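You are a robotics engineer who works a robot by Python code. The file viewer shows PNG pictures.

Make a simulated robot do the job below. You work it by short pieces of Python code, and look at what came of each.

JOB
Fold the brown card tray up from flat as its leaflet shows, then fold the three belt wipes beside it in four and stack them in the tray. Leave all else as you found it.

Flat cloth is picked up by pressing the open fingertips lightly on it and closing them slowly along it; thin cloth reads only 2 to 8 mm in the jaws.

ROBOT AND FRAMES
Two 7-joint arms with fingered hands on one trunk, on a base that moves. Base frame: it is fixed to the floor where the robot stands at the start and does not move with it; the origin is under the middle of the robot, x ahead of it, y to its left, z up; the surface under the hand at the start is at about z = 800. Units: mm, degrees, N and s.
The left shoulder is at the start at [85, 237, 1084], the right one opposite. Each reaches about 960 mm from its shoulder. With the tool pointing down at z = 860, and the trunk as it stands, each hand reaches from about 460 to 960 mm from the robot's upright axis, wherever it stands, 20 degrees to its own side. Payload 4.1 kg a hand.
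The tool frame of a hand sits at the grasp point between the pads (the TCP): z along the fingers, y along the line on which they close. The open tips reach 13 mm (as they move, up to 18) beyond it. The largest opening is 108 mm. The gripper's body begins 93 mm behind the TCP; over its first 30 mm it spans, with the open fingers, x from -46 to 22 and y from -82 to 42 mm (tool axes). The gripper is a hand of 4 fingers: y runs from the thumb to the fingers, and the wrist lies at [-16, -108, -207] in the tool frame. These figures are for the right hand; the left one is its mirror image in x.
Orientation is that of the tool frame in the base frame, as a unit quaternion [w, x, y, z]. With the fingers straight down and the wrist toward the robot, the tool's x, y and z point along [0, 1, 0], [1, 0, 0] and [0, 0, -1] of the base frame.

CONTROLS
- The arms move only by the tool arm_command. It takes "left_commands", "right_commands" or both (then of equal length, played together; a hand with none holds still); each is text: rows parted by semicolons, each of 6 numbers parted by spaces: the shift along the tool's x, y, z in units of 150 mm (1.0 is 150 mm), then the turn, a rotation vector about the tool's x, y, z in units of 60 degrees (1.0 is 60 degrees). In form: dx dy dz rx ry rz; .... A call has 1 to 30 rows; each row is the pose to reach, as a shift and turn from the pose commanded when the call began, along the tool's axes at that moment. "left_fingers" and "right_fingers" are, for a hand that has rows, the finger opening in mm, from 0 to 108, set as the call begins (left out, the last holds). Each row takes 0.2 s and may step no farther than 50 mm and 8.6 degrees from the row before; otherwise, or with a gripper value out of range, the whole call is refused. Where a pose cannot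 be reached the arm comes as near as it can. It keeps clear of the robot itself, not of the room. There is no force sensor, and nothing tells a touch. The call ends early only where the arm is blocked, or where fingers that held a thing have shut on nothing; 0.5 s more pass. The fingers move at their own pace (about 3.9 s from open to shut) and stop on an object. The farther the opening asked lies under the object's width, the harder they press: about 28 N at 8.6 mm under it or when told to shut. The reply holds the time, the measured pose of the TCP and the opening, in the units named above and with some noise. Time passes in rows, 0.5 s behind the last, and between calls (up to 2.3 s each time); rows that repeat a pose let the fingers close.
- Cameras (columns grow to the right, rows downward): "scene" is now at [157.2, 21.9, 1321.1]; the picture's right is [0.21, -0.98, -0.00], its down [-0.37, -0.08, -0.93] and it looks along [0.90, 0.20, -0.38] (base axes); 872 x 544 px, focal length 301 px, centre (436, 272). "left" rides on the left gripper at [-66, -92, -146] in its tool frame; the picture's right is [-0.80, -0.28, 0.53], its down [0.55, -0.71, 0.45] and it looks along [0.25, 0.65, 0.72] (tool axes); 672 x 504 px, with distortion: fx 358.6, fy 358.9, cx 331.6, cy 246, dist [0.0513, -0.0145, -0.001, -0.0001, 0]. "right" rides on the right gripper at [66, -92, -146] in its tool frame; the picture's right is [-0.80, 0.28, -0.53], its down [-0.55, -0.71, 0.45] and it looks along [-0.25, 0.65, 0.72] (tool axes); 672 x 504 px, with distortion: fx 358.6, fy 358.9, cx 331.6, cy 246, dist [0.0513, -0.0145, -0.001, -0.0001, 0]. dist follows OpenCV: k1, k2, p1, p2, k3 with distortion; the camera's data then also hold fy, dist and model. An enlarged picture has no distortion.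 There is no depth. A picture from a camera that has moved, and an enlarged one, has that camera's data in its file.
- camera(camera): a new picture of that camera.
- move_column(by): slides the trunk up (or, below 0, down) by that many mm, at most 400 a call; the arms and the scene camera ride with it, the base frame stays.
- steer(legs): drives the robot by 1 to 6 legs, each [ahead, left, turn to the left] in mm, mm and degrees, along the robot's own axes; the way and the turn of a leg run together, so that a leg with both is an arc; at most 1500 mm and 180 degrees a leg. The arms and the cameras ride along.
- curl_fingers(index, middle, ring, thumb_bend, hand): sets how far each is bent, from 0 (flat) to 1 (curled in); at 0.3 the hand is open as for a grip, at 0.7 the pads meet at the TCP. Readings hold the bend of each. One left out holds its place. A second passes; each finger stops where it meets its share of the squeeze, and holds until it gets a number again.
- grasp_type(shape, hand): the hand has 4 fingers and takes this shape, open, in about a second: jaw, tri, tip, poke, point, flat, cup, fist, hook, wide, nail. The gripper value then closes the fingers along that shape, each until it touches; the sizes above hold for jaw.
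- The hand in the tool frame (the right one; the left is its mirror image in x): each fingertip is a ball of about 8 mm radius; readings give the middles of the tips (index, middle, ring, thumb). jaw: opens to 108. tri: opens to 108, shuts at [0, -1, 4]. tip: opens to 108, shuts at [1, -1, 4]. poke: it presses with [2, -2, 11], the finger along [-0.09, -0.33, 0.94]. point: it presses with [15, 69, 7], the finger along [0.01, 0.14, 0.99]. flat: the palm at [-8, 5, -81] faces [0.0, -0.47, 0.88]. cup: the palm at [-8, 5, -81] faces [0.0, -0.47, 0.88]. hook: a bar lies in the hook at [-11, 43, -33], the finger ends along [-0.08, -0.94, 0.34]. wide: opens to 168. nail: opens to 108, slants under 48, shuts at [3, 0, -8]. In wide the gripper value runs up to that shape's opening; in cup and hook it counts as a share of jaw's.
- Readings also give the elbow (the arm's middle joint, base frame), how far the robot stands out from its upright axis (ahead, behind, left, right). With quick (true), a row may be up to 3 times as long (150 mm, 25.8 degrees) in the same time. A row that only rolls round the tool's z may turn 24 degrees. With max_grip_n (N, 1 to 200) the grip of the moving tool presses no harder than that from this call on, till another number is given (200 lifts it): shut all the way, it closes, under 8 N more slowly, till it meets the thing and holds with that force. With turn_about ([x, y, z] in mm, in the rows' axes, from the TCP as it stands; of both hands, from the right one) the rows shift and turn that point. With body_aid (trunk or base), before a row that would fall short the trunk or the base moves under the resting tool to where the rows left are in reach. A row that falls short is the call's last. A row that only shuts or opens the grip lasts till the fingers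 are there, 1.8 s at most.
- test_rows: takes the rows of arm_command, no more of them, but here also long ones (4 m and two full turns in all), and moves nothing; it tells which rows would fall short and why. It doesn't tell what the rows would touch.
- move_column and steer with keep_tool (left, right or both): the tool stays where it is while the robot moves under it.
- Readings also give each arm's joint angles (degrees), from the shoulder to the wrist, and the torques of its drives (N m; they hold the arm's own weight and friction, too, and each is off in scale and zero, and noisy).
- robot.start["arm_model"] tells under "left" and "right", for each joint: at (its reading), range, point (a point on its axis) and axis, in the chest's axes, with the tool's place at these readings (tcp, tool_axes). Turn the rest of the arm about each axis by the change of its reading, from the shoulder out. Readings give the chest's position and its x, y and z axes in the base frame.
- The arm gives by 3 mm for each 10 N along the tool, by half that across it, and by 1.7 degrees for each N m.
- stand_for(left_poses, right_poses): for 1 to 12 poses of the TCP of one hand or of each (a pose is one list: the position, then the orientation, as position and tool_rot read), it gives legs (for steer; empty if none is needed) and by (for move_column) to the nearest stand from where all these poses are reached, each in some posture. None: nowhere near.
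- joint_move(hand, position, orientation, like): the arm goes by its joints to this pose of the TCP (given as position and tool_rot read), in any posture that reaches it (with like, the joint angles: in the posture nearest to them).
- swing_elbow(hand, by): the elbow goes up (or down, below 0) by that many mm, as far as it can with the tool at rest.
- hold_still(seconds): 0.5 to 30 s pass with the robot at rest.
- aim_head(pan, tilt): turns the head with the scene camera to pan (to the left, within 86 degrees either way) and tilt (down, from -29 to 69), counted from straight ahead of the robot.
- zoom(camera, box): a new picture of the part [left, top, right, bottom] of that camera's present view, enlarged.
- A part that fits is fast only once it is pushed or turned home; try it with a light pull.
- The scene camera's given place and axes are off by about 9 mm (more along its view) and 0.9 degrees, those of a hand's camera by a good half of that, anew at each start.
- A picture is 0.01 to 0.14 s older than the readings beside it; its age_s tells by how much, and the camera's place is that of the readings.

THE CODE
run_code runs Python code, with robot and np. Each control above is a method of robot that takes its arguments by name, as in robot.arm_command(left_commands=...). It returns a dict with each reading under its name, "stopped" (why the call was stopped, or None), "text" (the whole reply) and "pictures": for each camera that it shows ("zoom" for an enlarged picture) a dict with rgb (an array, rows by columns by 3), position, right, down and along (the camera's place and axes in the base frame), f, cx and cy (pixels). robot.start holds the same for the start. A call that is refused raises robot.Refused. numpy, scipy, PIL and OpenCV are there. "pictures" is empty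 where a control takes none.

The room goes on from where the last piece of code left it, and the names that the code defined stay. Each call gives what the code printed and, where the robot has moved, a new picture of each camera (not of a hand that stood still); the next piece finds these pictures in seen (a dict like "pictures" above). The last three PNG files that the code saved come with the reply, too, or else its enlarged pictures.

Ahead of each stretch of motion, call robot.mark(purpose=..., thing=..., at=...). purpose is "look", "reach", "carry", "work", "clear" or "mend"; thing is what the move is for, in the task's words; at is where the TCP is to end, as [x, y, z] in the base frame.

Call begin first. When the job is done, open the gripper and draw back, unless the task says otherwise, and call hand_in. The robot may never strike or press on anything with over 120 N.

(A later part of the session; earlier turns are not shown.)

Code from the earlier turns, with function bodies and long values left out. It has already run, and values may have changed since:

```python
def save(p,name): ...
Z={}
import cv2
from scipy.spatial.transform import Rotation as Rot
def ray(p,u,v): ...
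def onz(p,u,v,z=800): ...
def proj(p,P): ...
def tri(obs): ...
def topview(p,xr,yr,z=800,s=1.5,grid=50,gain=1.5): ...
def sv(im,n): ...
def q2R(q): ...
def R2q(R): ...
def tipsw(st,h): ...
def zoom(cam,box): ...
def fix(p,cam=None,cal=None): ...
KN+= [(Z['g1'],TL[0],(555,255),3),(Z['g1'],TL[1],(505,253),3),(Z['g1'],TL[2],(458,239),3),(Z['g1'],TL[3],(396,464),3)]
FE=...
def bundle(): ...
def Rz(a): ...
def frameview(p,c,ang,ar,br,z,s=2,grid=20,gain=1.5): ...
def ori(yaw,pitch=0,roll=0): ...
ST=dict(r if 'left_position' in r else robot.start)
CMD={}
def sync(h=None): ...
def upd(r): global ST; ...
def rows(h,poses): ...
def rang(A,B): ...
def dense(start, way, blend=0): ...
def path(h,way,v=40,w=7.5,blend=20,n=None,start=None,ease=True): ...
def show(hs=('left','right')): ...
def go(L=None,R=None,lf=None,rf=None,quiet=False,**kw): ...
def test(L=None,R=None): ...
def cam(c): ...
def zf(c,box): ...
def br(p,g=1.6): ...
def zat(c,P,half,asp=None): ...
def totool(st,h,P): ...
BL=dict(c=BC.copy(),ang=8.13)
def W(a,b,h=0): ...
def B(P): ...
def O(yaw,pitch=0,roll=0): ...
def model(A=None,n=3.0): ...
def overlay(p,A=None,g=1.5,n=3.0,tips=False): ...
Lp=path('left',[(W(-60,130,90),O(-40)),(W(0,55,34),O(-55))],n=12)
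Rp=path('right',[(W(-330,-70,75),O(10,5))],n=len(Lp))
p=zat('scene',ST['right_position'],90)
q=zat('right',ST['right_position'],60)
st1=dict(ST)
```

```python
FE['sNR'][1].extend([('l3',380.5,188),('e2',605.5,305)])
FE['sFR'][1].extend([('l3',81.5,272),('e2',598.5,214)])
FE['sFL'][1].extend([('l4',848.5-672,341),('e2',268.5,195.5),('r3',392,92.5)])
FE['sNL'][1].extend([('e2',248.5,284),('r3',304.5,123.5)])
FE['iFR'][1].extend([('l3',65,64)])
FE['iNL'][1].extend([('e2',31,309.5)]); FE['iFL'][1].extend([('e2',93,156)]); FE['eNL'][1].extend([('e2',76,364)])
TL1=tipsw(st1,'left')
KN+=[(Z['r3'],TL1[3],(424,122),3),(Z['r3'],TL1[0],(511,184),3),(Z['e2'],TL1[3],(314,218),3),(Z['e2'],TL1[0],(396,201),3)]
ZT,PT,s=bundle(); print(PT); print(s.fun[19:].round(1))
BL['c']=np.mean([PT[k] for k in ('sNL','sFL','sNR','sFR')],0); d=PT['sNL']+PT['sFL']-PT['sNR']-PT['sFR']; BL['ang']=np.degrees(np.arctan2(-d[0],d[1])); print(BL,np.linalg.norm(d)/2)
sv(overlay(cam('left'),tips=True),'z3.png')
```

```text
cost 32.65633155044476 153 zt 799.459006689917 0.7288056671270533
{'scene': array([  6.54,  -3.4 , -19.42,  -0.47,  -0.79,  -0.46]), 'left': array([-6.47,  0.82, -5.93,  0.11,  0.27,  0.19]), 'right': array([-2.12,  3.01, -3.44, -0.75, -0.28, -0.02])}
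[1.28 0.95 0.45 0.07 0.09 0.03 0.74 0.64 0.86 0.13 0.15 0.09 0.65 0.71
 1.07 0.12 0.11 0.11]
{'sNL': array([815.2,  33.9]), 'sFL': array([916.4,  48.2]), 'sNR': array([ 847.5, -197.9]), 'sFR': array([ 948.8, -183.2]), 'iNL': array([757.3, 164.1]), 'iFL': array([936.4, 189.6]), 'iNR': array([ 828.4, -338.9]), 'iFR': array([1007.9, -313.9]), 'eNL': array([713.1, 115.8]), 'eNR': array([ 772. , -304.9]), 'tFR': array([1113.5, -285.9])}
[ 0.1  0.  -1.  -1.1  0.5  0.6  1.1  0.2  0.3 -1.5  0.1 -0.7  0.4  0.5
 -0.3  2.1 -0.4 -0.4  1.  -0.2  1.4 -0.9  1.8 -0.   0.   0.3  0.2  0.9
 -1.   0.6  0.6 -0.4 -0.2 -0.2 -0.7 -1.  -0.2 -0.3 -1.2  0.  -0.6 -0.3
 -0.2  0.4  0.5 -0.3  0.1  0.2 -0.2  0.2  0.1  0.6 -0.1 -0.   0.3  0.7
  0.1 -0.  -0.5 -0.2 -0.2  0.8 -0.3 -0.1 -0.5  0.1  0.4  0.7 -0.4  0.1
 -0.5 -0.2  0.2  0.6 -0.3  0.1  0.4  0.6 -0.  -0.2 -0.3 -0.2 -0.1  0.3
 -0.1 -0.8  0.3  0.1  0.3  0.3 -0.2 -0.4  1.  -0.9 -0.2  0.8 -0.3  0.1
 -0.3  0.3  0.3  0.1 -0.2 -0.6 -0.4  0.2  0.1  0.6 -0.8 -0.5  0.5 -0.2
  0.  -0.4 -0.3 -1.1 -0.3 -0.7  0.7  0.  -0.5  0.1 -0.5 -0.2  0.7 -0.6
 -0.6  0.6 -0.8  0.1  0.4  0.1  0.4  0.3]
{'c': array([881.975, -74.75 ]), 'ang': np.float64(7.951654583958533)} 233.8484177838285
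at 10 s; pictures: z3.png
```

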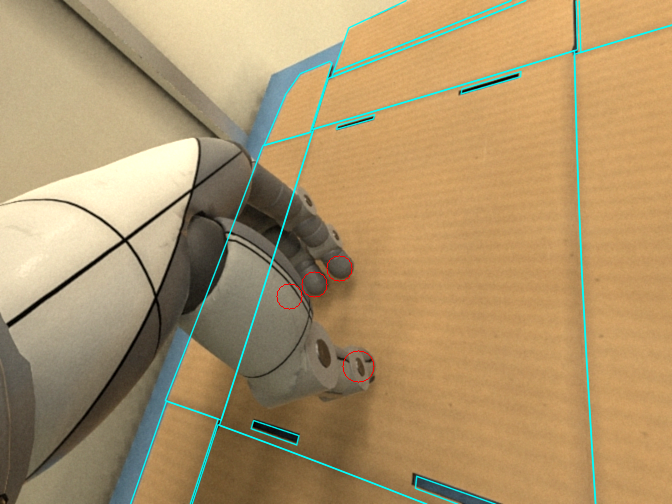

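```python
ZT=800.0
_model=model
def model(A=None,n=3.0):
    m=_model(A,n); c=W(0,0,0)
    return {k:c+(v-c)*0.992 for k,v in m.items()}
AM=robot.start['arm_model']
def fk(h,q):
    m=AM[h]; R=np.eye(3); t=np.zeros(3); pts=[];axs=[]
    for i in range(7):
        p=R@np.array(m['point'][i])+t; a=R@np.array(m['axis'][i]); a/=np.linalg.norm(a)
        pts.append(p);axs.append(a)
        Ri=Rot.from_rotvec(a*np.radians(q[i]-m['at'][i])).as_matrix()
        R=Ri@R; t=Ri@(t-p)+p
    return R@np.array(m['tcp'])+t, R@np.array(m['tool_axes']).T, np.array(pts), np.array(axs)
def fkw(h,q,st=None):
    st=st or ST; C=np.array(st['chest axes']).T; c=np.array(st['chest position'])
    P,R,pts,axs=fk(h,q); return C@P+c, C@R, pts@C.T+c, axs@C.T
def force(h,st_a,st_b):
    P,R,pts,axs=fkw(h,st_b[h+'_joint angles'],st_b)
    J=np.array([np.cross(a,P-p)/1000 for p,a in zip(pts,axs)])
    d=np.array(st_b[h+'_joint torques'])-np.array(st_a[h+'_joint torques'])
    w=1/np.array([.4,.4,.3,.2,.06,.05,.05])
    return -np.linalg.lstsq(J*w[:,None],d*w,rcond=None)[0].round(1)
print(fkw('left',ST['left_joint angles'])[0],fkw('right',ST['right_joint angles'])[0])
robot.mark(purpose="reach", thing="brown card tray", at=[880,-21,813])
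sa=dict(ST)
P=CMD['left'][0].copy(); P[2]=812.5
go(path('left',[(P,CMD['left'][1])],v=10))
print(force('left',sa,ST), tipsw(ST,'left').round(1))
sv(br(zat('right',ST['left_position'],70)),'z1.png')
```

```text
[875.83646027 -22.10200197 835.83754779] [ 567.32981829 -191.44857384  874.93529287]
TEXT: ["left joints allow a turn about the tool's z of: [10.0, -110.0]"]
left pos [879.  -21.6 815.7] err [-1.2 -0.   3.2] aerr 0.2 gap 39.8 q [69.9, 21.1, -41.0, 54.5, 69.9, -66.7, -20.1] elb [480.0, 144.0, 989.0]
   tips [[-7.1, 27.4, 4.0], [10.3, 28.0, 4.0], [26.4, 27.3, -0.3], [2.0, -29.0, 2.6]] tq [24.79, 6.33, 4.98, 4.26, -0.61, 0.44, -0.07]
[-1.2  0.   5.1] [[ 8.925e+02 -4.650e+01  8.117e+02]
 [ 9.056e+02 -3.500e+01  8.116e+02]
 [ 9.169e+02 -2.350e+01  8.159e+02]
 [ 8.606e+02  9.000e-01  8.131e+02]]
at 11 s; pictures: scene, left, z1.png
```

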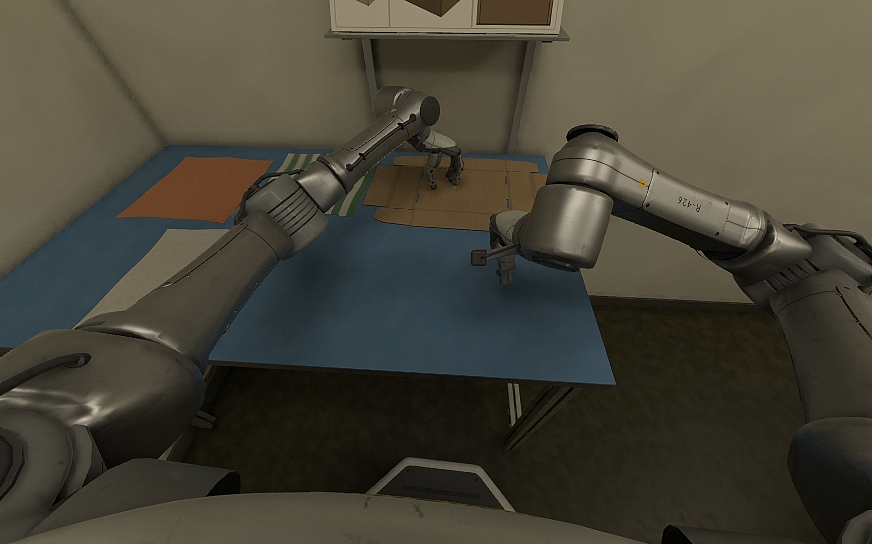

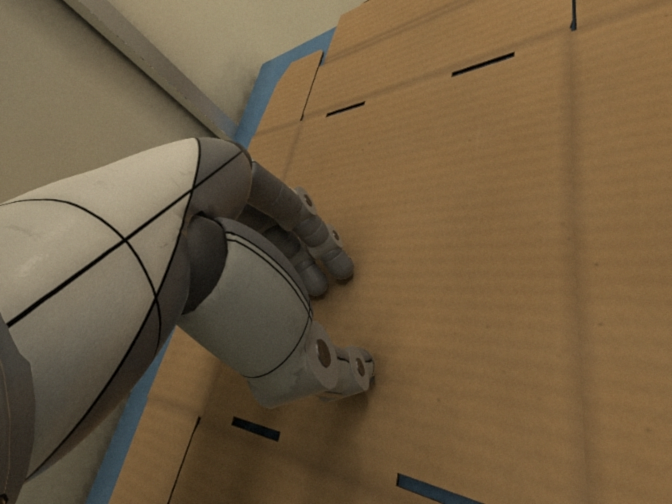

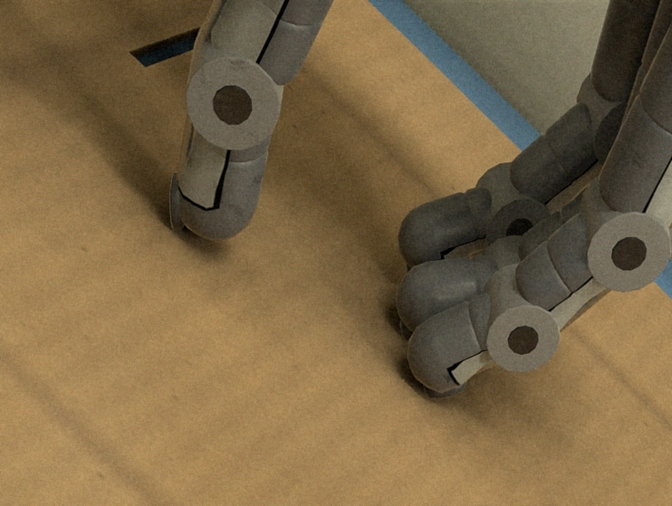

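```python
P=CMD['left'][0]+Rz(BL['ang'])@np.array([-170,0,0.])
robot.mark(purpose="carry", thing="brown card tray", at=P.round().tolist())
sa2=dict(ST)
go(path('left',[(P,CMD['left'][1])],v=22))
print(force('left',sa,ST), tipsw(ST,'left').round(1))
BL['c']=BL['c']+(Rz(BL['ang'])@np.array([-170,0,0.]))[:2]
sv(overlay(cam('left')),'z1.png'); sv(overlay(zat('scene',W(0,0,0),300)),'z2.png')
```

```text
TEXT: ["left joints allow a turn about the tool's z of: [180.0, -80.0]"]
left pos [710.5 -43.7 815.2] err [-1.4  1.4  2.7] aerr 0.2 gap 41.2 q [50.7, 34.3, -41.1, 106.0, 58.1, -75.7, 9.0] elb [396.0, 250.0, 905.0]
   tips [[-9.3, 27.9, 4.1], [10.3, 28.0, 4.0], [26.4, 27.3, -0.3], [2.0, -29.0, 2.6]] tq [19.98, 5.22, 7.54, 4.91, -0.36, 0.33, 0.03]
[-1.   0.6  5.6] [[722.9 -70.4 811.2]
 [737.2 -57.  811.2]
 [748.4 -45.4 815.5]
 [692.1 -21.2 812.5]]
at 13 s; pictures: scene, left, z1.png, z2.png
```

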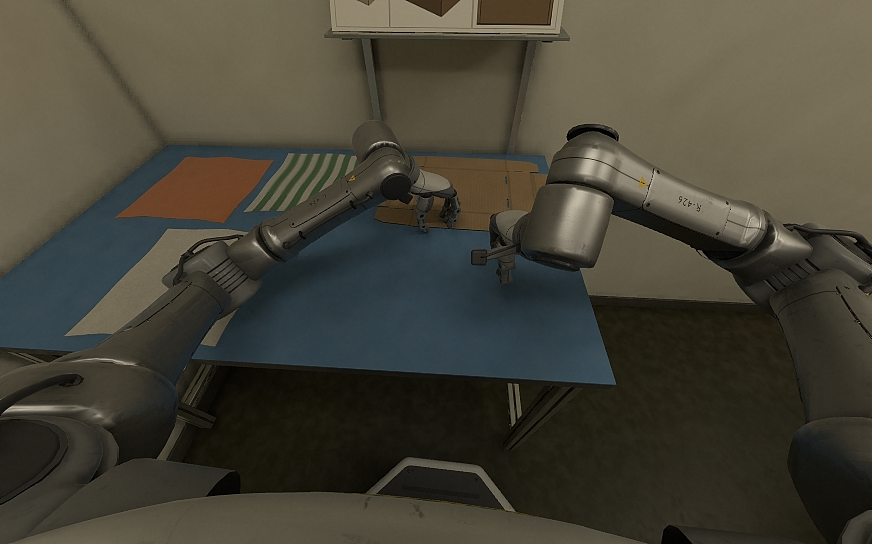

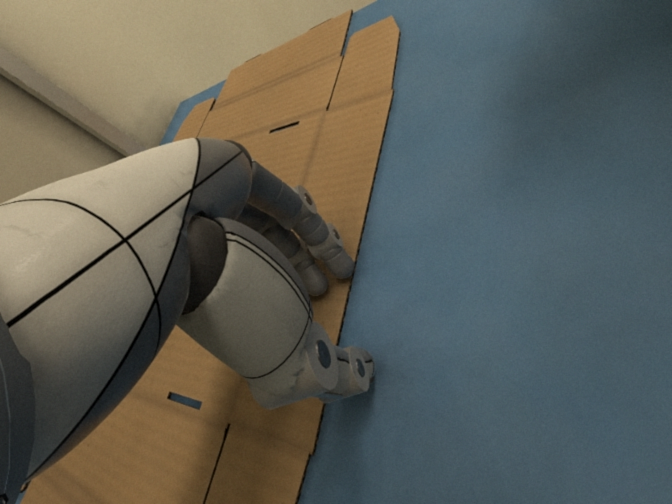

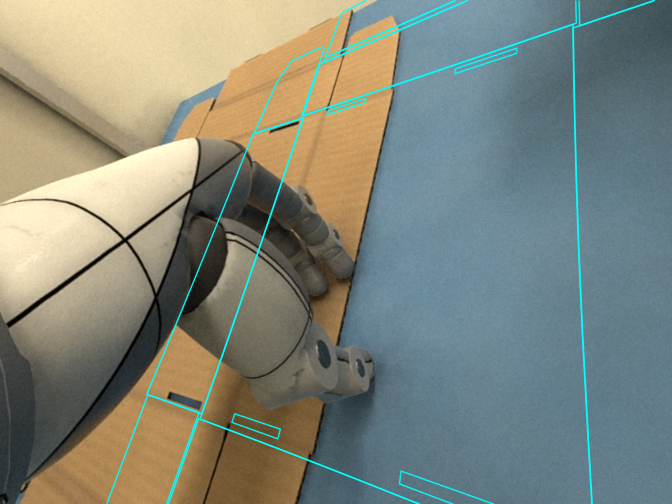

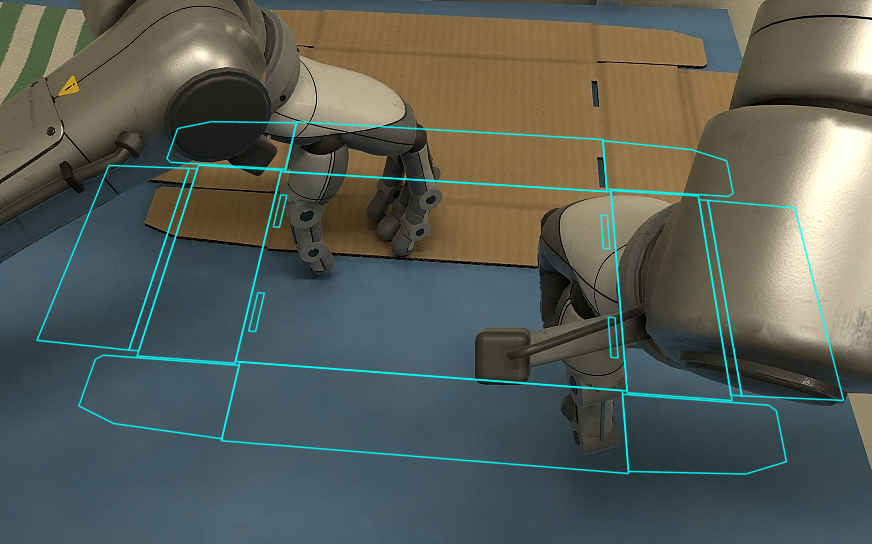

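```python
BL['c']=np.array([881.975,-74.75])
def tcp_for(tip,R,local): return (np.array(tip,float)-R@np.array(local,float),R)
RL=O(-72,-3)
Lmid=[0.1,61.1,3.85]
hold=tcp_for(W(-10,15,11-2.5),RL,Lmid)
robot.mark(purpose="mend", thing="brown card tray", at=hold[0].round().tolist())
up=(CMD['left'][0]+[10,0,28],CMD['left'][1])
Lp=path('left',[up,(hold[0]+[0,0,24],RL)],v=22,n=11)
Lp+=path('left',[hold],v=9,start=Lp[-1])
test(Lp)
go(Lp,lf=108)
print(force('left',sa,ST), B(tipsw(ST,'left')).round(1))
sv(overlay(cam('left')),'z1.png'); sv(br(zat('right',tipsw(ST,'left')[0],50)),'z2.png')
```

```text
every row is in reach
left fingertips at the last pose, as now bent (base frame): [[846.0, -35.0, 811.0], [863.0, -27.0, 811.0], [879.0, -19.0, 815.0], [831.0, 21.0, 815.0]]
TEXT: ["left joints allow a turn about the tool's z of: [10.0, -140.0]"]
left pos [842.   -6.3 817.8] err [-1.3  0.3  2.3] aerr 0.5 gap 105.1 q [69.4, 24.3, -40.2, 57.6, 79.2, -75.4, -36.6] elb [476.0, 165.0, 993.0]
   tips [[-8.2, 62.2, 4.0], [10.5, 60.9, 3.4], [28.9, 62.0, 0.8], [6.4, -61.4, 1.6]] tq [24.67, 6.76, 6.52, 4.93, -0.32, 0.42, 0.04]
[0.7 0.6 3.2] [[-18.7  11.9  11.1]
 [ -1.3  18.9  11.8]
 [ 16.5  23.4  14.3]
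 [-43.1 133.7  18.9]]
at 17 s; pictures: scene, left, z1.png, z2.png
```

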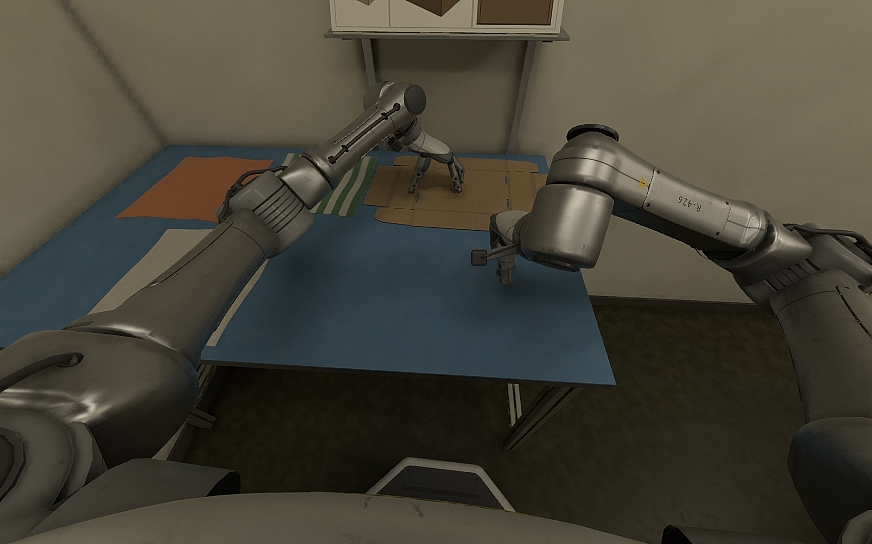

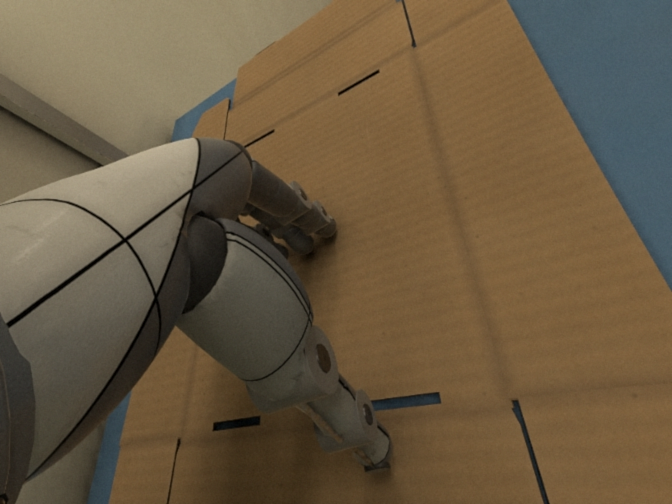

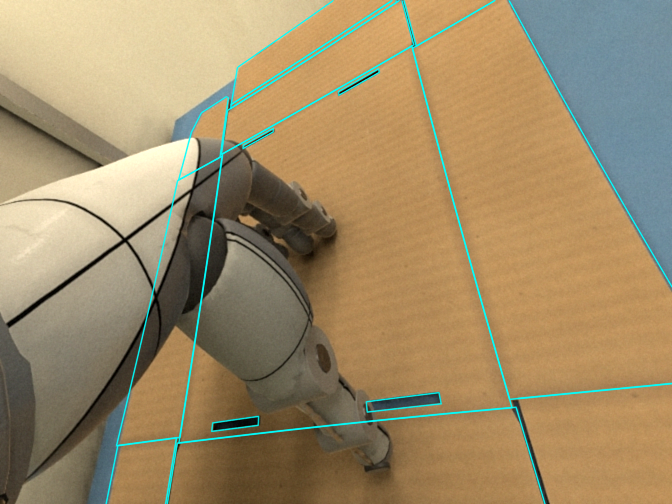

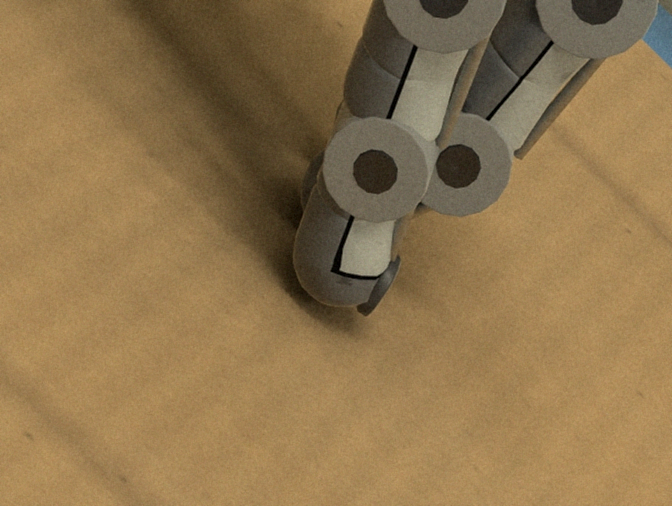

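```python
T=tipsw(ST,'left')[0]
pa=zat('right',T,30); pb=zat('scene',T,40); pc=zat('left',T,30)
sv(np.hstack([br(pa,2),br(pc,2)]),'z1.png'); sv(br(pb,2),'z2.png')
for p in (pa,pb,pc): print(proj(p,T), 8*p['f']/((T-p['position'])@p['along']))
```

```text
[[341.56417948 256.19160387]] 91.71604632923145
[[445.54809839 284.3778132 ]] 48.364321095333445
[[338.82260917 259.02752431]] 89.87123787598185
at 17 s; pictures: z1.png, z2.png
```

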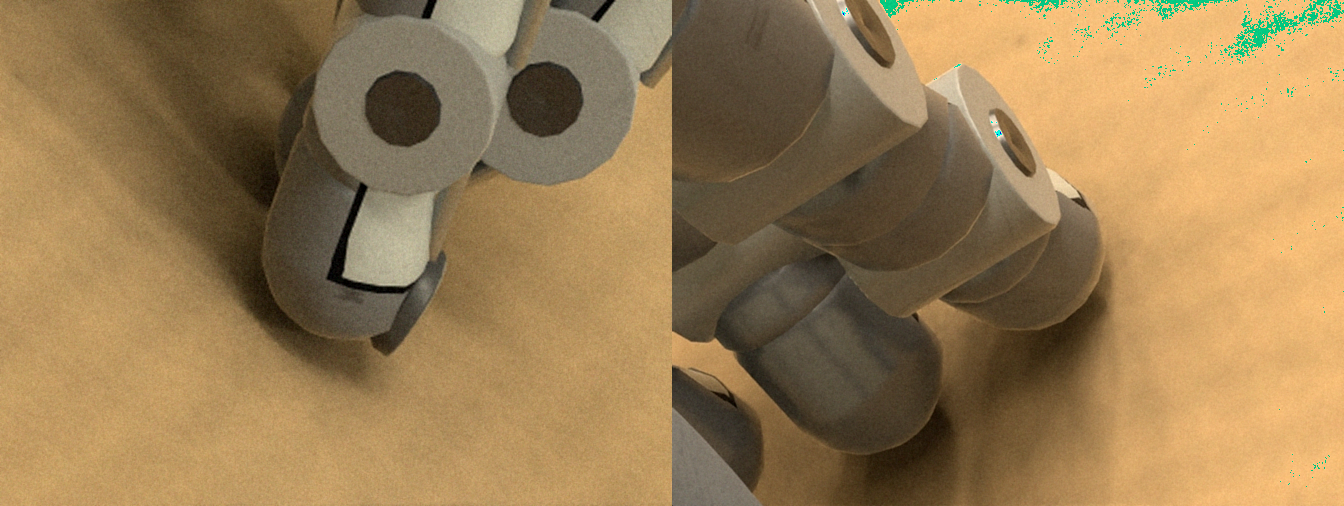

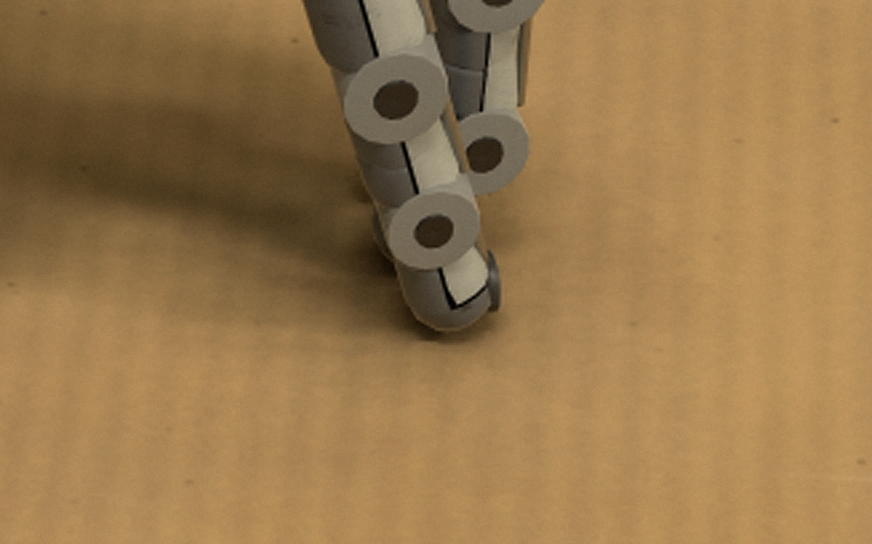

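```python
def br(p,g=1.6): return np.clip(p['rgb'].astype(float)*g,0,255).astype(np.uint8).copy()
def da(a,b=0,h=0): return Rz(BL['ang'])@np.array([a,b,h],float)
P=CMD['left'][0]+da(-40,0,-1)
robot.mark(purpose="carry", thing="brown card tray", at=(P+da(-130)).round().tolist())
go(path('left',[(P,CMD['left'][1])],v=16))
BL['c']=BL['c']+da(-40)[:2]
print(force('left',sa,ST), B(tipsw(ST,'left')).round(1))
sv(overlay(cam('left')),'z1.png')
```

```text
TEXT: ["left joints allow a turn about the tool's z of: [40.0, -130.0]"]
left pos [802.9 -12.2 817.3] err [-0.8 -0.   2.8] aerr 0.7 gap 105.6 q [63.4, 28.8, -39.8, 73.8, 76.7, -76.2, -27.5] elb [453.0, 202.0, 965.0]
   tips [[-8.2, 62.2, 4.0], [9.4, 61.6, 3.3], [28.9, 62.0, 0.8], [6.4, -61.4, 1.6]] tq [23.78, 6.51, 6.53, 4.45, -0.16, -0.09, 0.05]
[ 2.6 -0.3  3.7] [[-18.1  11.4  10.8]
 [ -1.6  17.5  11.5]
 [ 17.1  23.1  14. ]
 [-42.7 133.2  18.2]]
at 18 s; pictures: scene, left, z1.png
```

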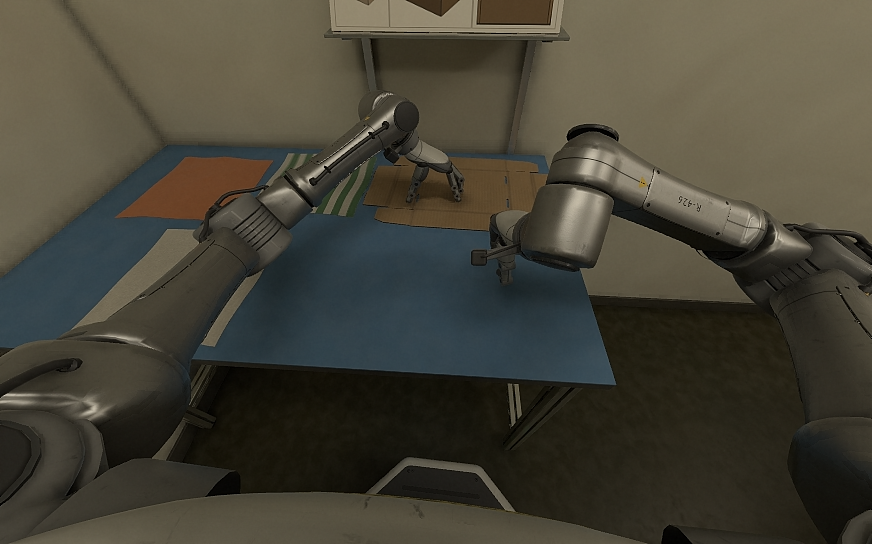

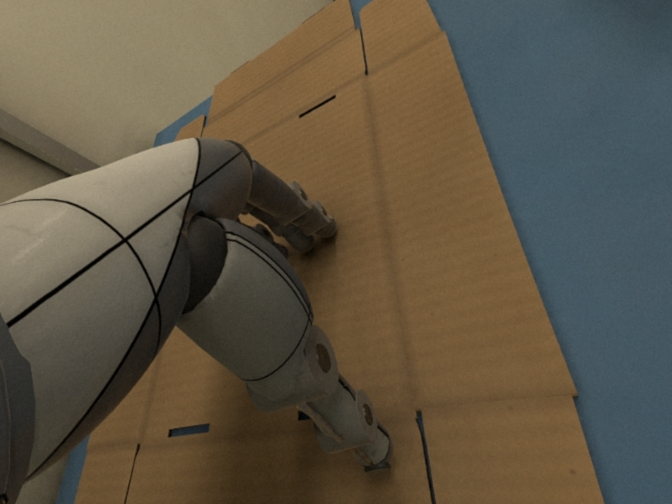

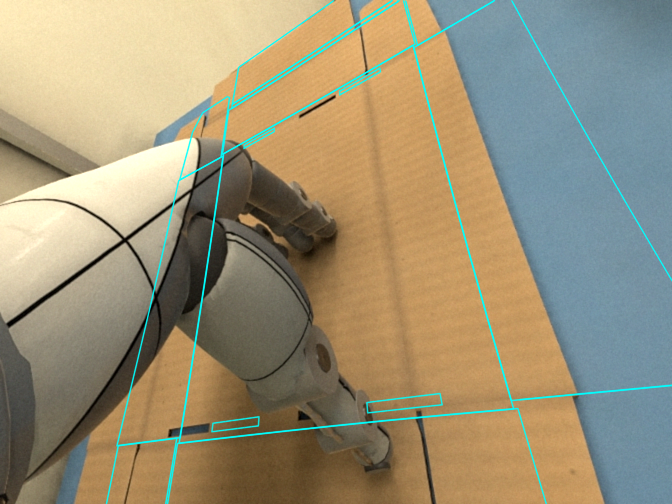

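```python
BL['c']=np.array([881.975,-74.75])
T=tipsw(ST,'right')
pa=zat('right',(T[3]+T[0])/2+da(-12),62); pb=zat('scene',T[3],50)
ia=br(pa,2.2); ib=br(pb,2.2)
for p,im in ((pa,ia),(pb,ib)):
    for t in (T[0],T[3]):
        uv=proj(p,t)[0]; cv2.circle(im,(int(uv[0]),int(uv[1])),int(8*p['f']/((t-p['position'])@p['along'])),(255,0,0),1)
sv(ia,'z1.png'); sv(ib,'z2.png')
sv(overlay(cam('left')),'z3.png')
```

```text
at 18 s; pictures: z1.png, z2.png, z3.png
```

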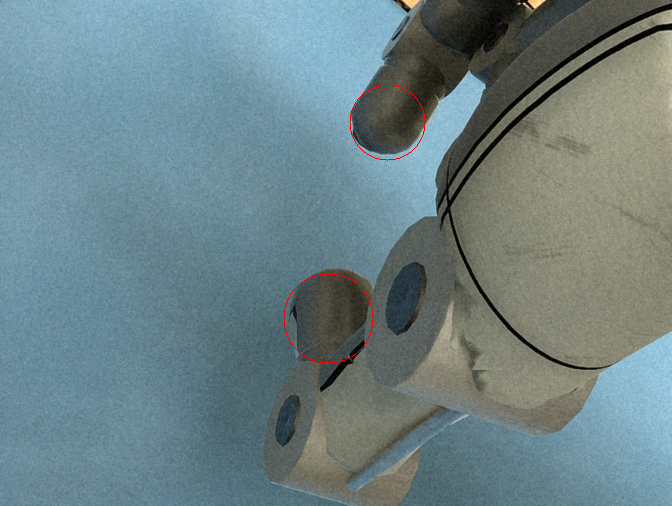

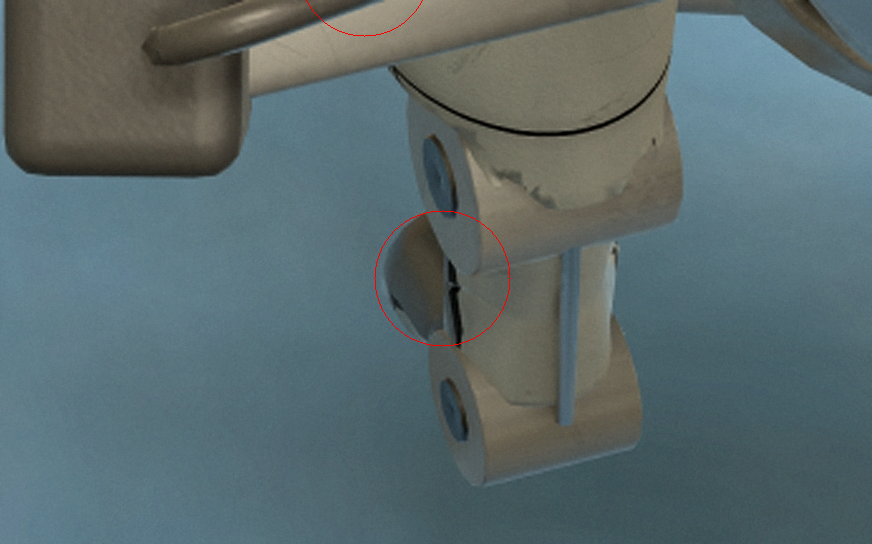

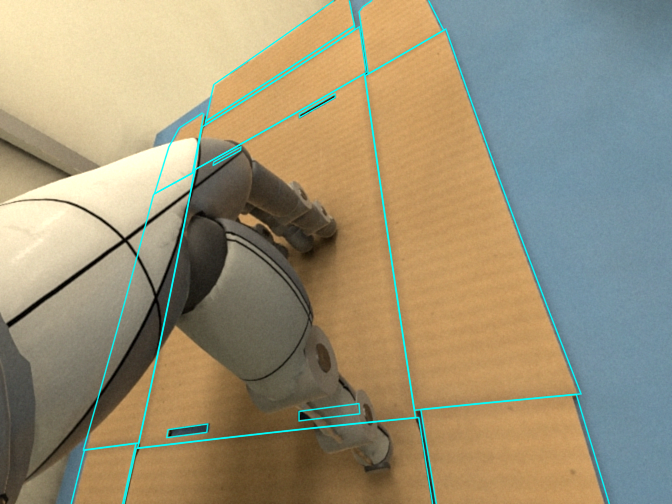

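```python
for n,o in dict(IP=[(pa,288,420),(pb,454,409)],MCP=[(pa,406,298),(pb,440,176)],IPfar=[(pa,400,503),(pb,636,448)],IPnear=[(pa,268,482),(pb,480,486)]).items():
    X,e=tri(o); print(n,totool(ST,'right',X).round(1),e)
print(ST['right_fingertips'])
```

```text
IP [  4.2 -44.9 -14.5] [0.1, 0.1]
MCP [ 10.4 -37.3 -50.2] [0.3, 0.3]
IPfar [-16.1 -50.3 -16.2] [2.2, 2.2]
IPnear [  2.6 -53.5 -11.5] [0.3, 0.3]
[[0.9, 23.0, -8.0], [-8.8, -3.9, -50.6], [-27.5, -7.5, -59.8], [0.3, -23.3, -8.9]]
at 18 s; pictures: none, as the robot has not moved
```

```python
TH=[0.3,-23.3,-8.9]; IX=[0.9,23.0,-8.0]
RR=O(3,5)
hold=tcp_for(W(-3,15,11-4),RL,Lmid)
t0=tcp_for(W(-176,-55,7),RR,TH)
robot.mark(purpose="reach", thing="near side wall of the card tray", at=t0[0].round().tolist())
Rp=path('right',[(t0[0]+[0,0,22],RR)],v=35); Rp+=path('right',[t0],v=8,start=Rp[-1])
Lp=path('left',[(CMD['left'][0]+da(5,0,9),RL),(hold[0]+da(-5,0,9),RL),hold],v=12,blend=5,n=len(Rp))
test(Lp,Rp); sr=dict(ST)
go(Lp,Rp)
print(force('left',sa,ST),force('right',sr,ST), B(tipsw(ST,'right')).round(1))
T=tipsw(ST,'right')
sv(br(zat('left',T[3],45)),'z1.png'); sv(br(zat('right',T[3],45)),'z2.png')
```

```text
every row is in reach
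left fingertips at the last pose, as now bent (base frame): [[868.0, -65.0, 808.0], [884.0, -57.0, 808.0], [901.0, -49.0, 811.0], [829.0, 53.0, 816.0]]
right fingertips at the last pose, as now bent (base frame): [[759.0, -143.0, 811.0], [731.0, -159.0, 852.0], [730.0, -178.0, 860.0], [714.0, -153.0, 808.0]]
TEXT: ["left joints allow a turn about the tool's z of: [10.0, -140.0]", "right joints allow a turn about the tool's z of: [310.0, -40.0]"]
left pos [849.4  -5.8 817.6] err [-0.8 -0.1  3.6] aerr 0.7 gap 104.7 q [70.7, 23.0, -39.7, 53.6, 79.4, -75.4, -39.0] elb [480.0, 155.0, 998.0]
   tips [[-8.2, 62.2, 4.0], [8.6, 61.3, 5.0], [28.9, 62.0, 0.8], [6.4, -61.4, 1.6]] tq [24.92, 6.52, 5.61, 4.79, -0.54, 0.62, -0.02]
right pos [ 737.3 -148.3  802.1] err [-1.6  1.   1.9] aerr 0.1 gap 31.3 q [61.5, 37.2, -50.8, 98.3, -144.7, 82.7, -120.0] elb [537.0, -513.0, 969.0]
   tips [[0.9, 23.0, -8.0], [-8.8, -3.9, -50.6], [-27.5, -7.5, -59.8], [0.3, -23.3, -8.9]] tq [20.16, 6.31, 9.52, 2.06, 0.04, -0.36, 0.28]
[-0.7  0.5  4.2] [ 2.9  0.1 -3.2] [[-131.3  -50.8   12.1]
 [-161.3  -62.1   52.2]
 [-164.7  -81.    61. ]
 [-177.4  -53.8    8.9]]
at 21 s; pictures: scene, right, left, z1.png, z2.png
```

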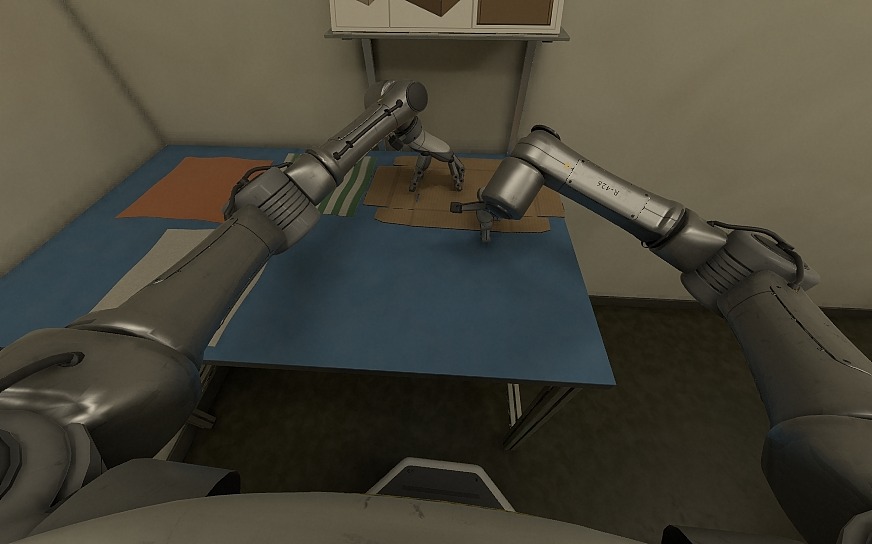

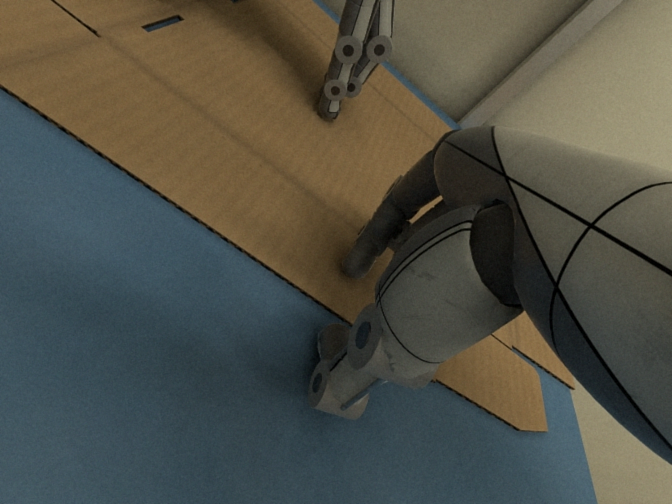

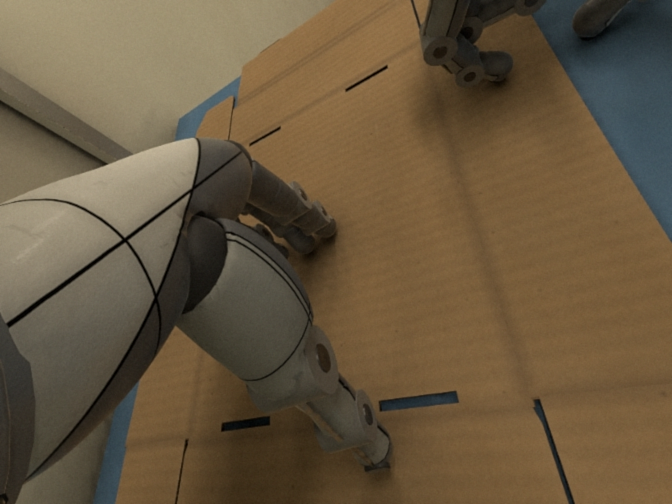

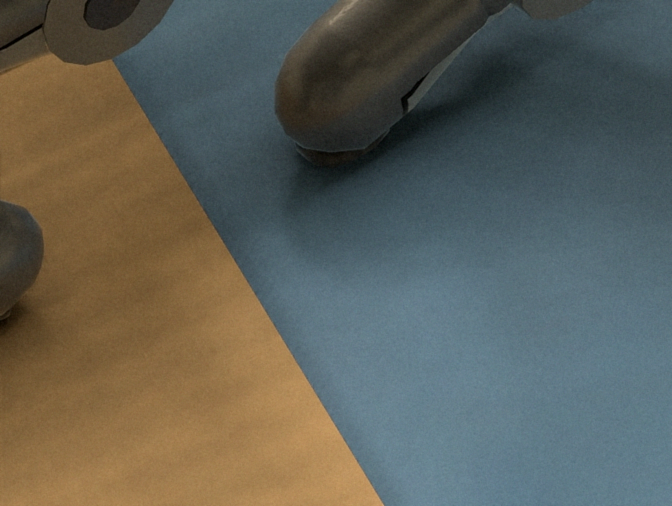

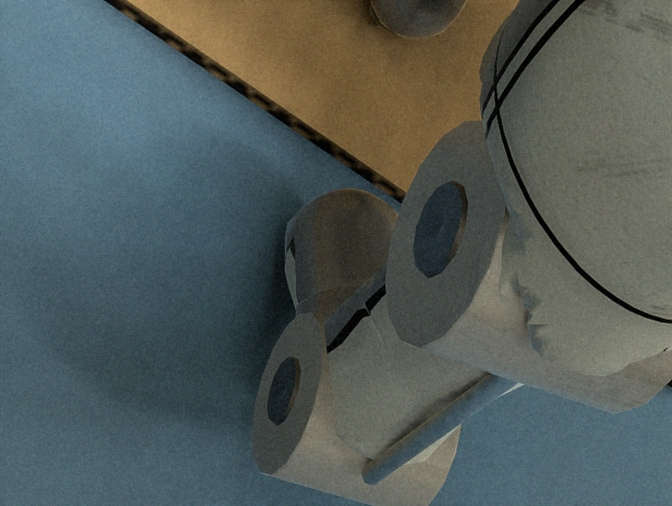

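```python
RR=O(3,7)
t1=tcp_for(W(-169,-55,6),RR,TH); t2=tcp_for(W(-157,-55,6),RR,TH)
robot.mark(purpose="work", thing="near side wall of the card tray", at=t2[0].round().tolist())
sr=dict(ST)
go(R=path('right',[t1,t2],v=5,blend=0))
print(force('right',sr,ST), B(tipsw(ST,'right')).round(1))
T=tipsw(ST,'right')
sv(br(zat('left',T[3],45)),'z1.png'); sv(br(zat('right',T[3],45)),'z2.png'); sv(overlay(cam('left')),'z3.png')
```

```text
TEXT: ["right joints allow a turn about the tool's z of: [310.0, -40.0]"]
right pos [ 754.2 -145.7  803.5] err [-3.7  0.9  3.5] aerr 0.4 gap 32.7 q [62.1, 36.7, -51.2, 95.8, -145.9, 80.5, -120.8] elb [539.0, -509.0, 972.0]
   tips [[0.9, 23.0, -8.0], [-8.8, -3.9, -50.6], [-27.5, -7.5, -59.8], [-0.8, -25.6, -8.5]] tq [19.36, 7.36, 8.77, 0.42, -2.04, -0.37, 0.14]
[-8.5  0.5  3.2] [[-114.5  -50.5   14.1]
 [-145.6  -61.8   53.3]
 [-149.3  -80.7   62.1]
 [-162.7  -54.8    9. ]]
at 22 s; pictures: scene, right, z1.png, z2.png, z3.png
```

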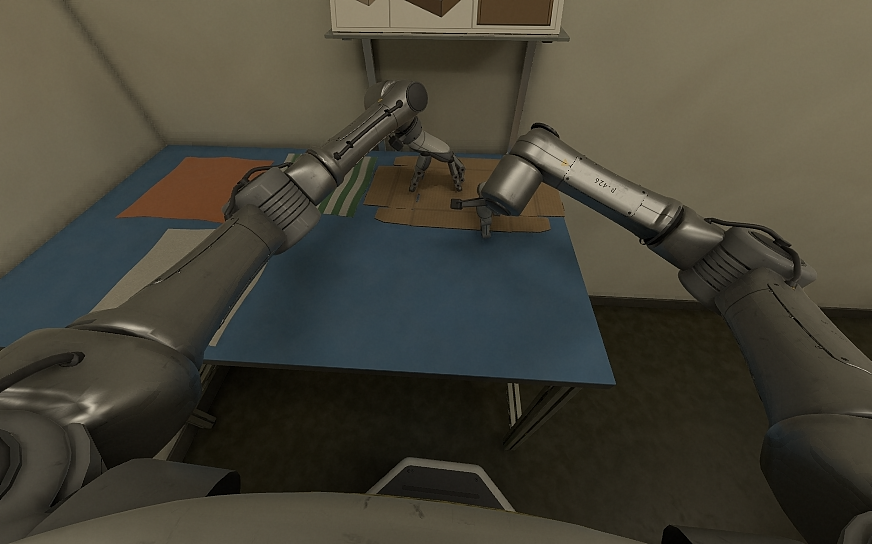

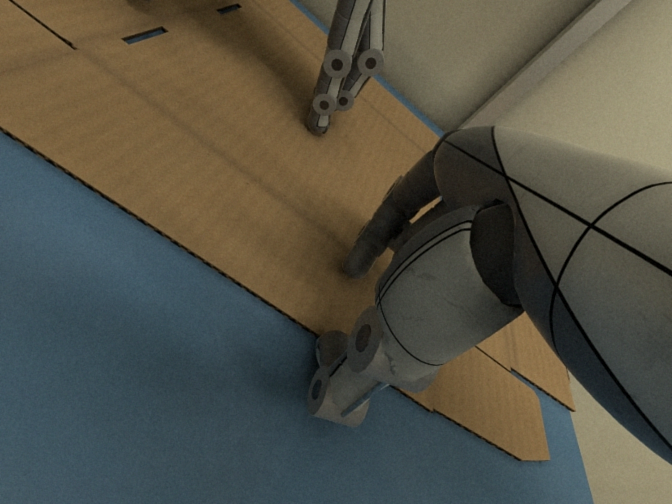

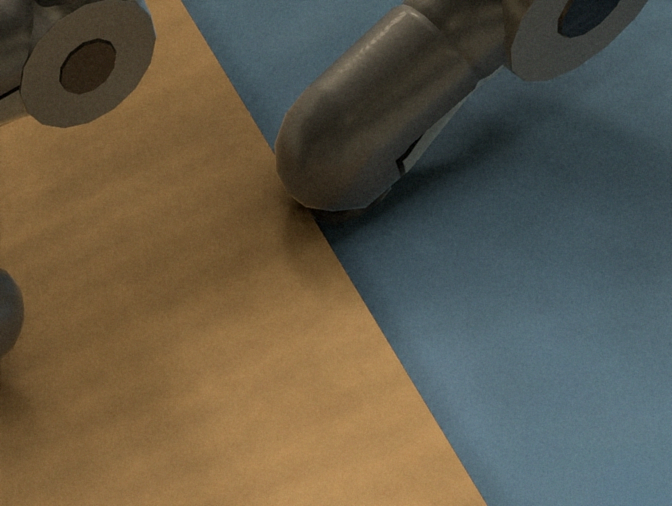

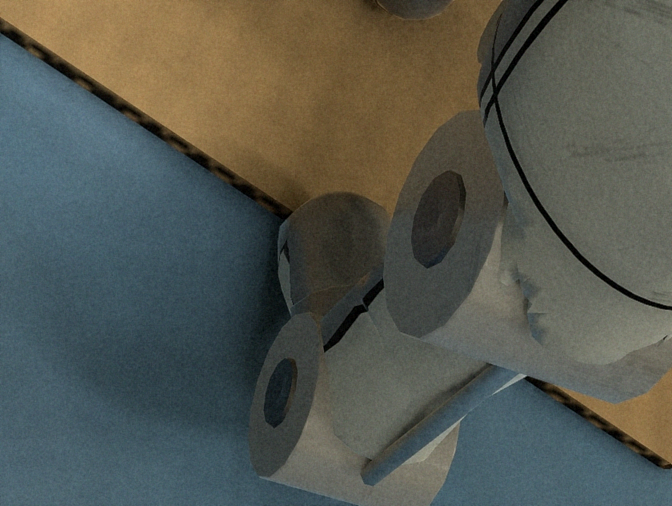

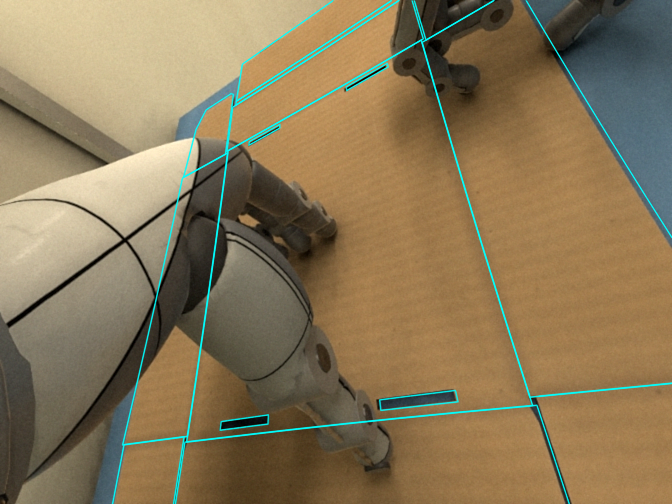

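```python
t3=tcp_for(W(-156,-55,17),RR,TH)
go(R=path('right',[t3],v=4,blend=0))
print(force('right',sr,ST), B(tipsw(ST,'right')).round(1))
T=tipsw(ST,'right')
sv(br(zat('left',T[3],45)),'z1.png'); sv(br(zat('right',T[3],45)),'z2.png'); sv(overlay(zat('scene',W(-140,0,0),240)),'z3.png')
```

```text
TEXT: ["right joints allow a turn about the tool's z of: [310.0, -40.0]"]
right pos [ 757.7 -146.1  812. ] err [-1.2  0.4  1. ] aerr 0.3 gap 29.0 q [62.9, 37.1, -50.9, 96.0, -145.4, 80.9, -120.9] elb [541.0, -509.0, 977.0]
   tips [[0.9, 23.0, -8.0], [-8.8, -3.9, -50.6], [-27.5, -7.5, -59.8], [0.1, -22.6, -9.3]] tq [21.94, 6.85, 10.37, 2.62, -0.18, -0.35, 0.16]
[ 0.5  1.2 -3.3] [[-111.2  -51.4   22.7]
 [-142.5  -62.5   61.8]
 [-146.2  -81.3   70.6]
 [-156.5  -54.5   18.5]]
at 23 s; pictures: scene, right, z1.png, z2.png, z3.png
```

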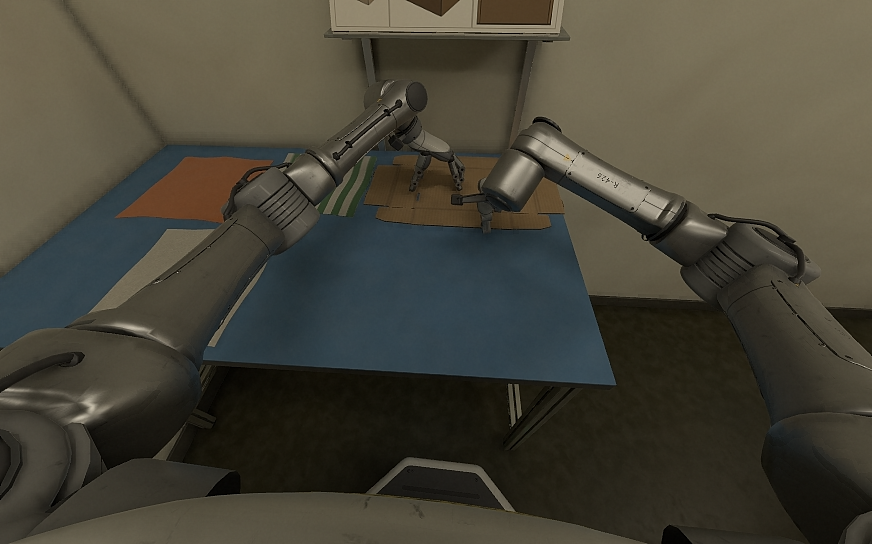

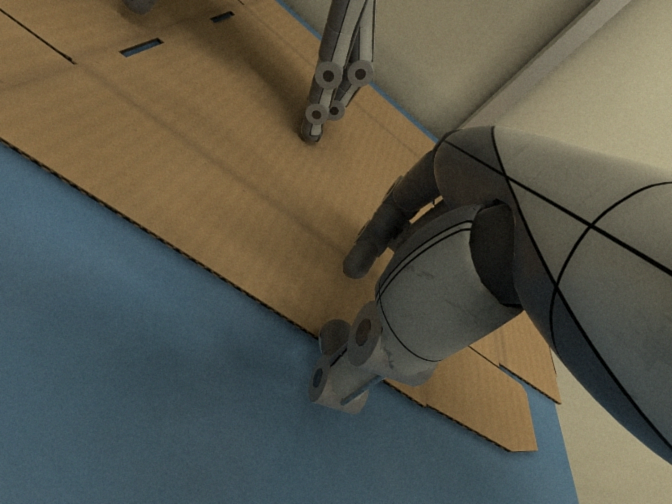

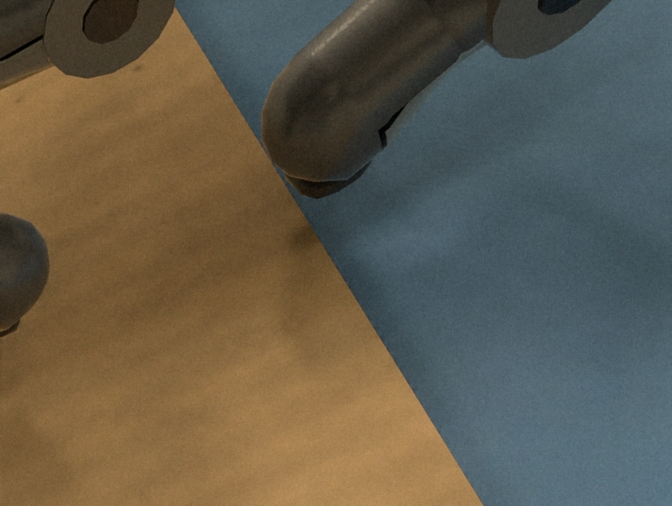

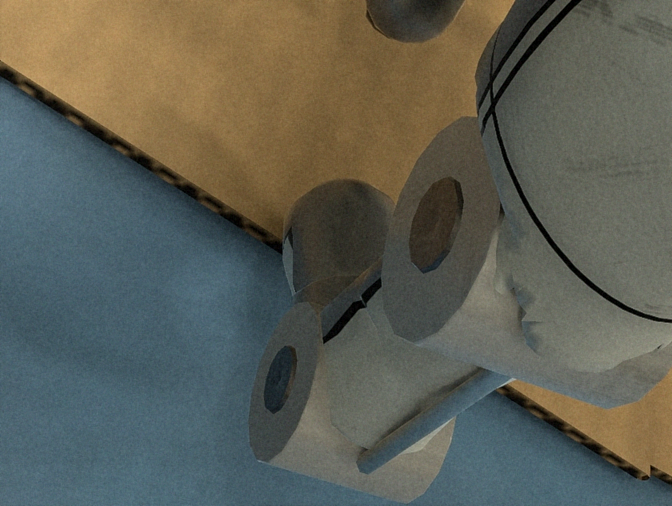

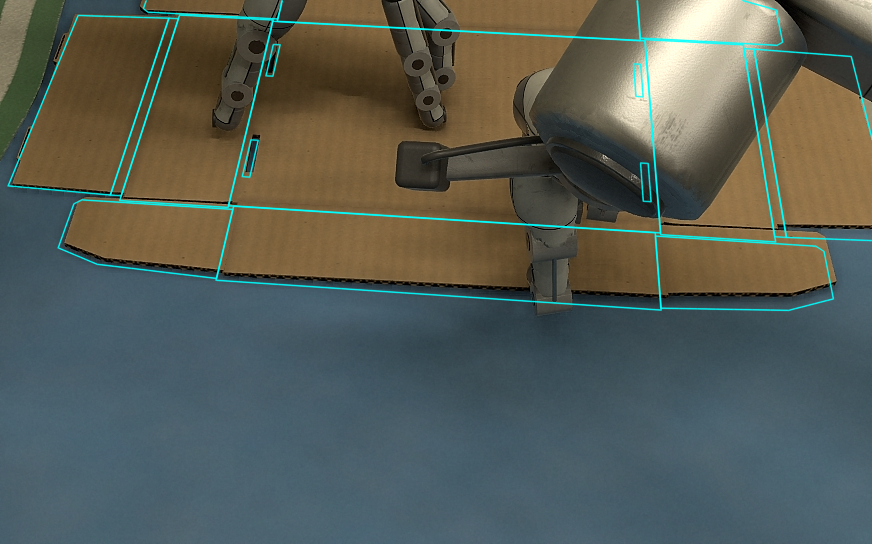

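```python
pa=zat('scene',W(-120,150,0),110); pb=zat('scene',W(-120,-170,0),110); pl=cam('left'); pr=cam('right')
sv(br(pa),'z1.png'); sv(br(pb),'z2.png'); sv(np.hstack([br(pl),br(pr)]),'z3.png')
```

```text
at 23 s; pictures: z1.png, z2.png, z3.png
```

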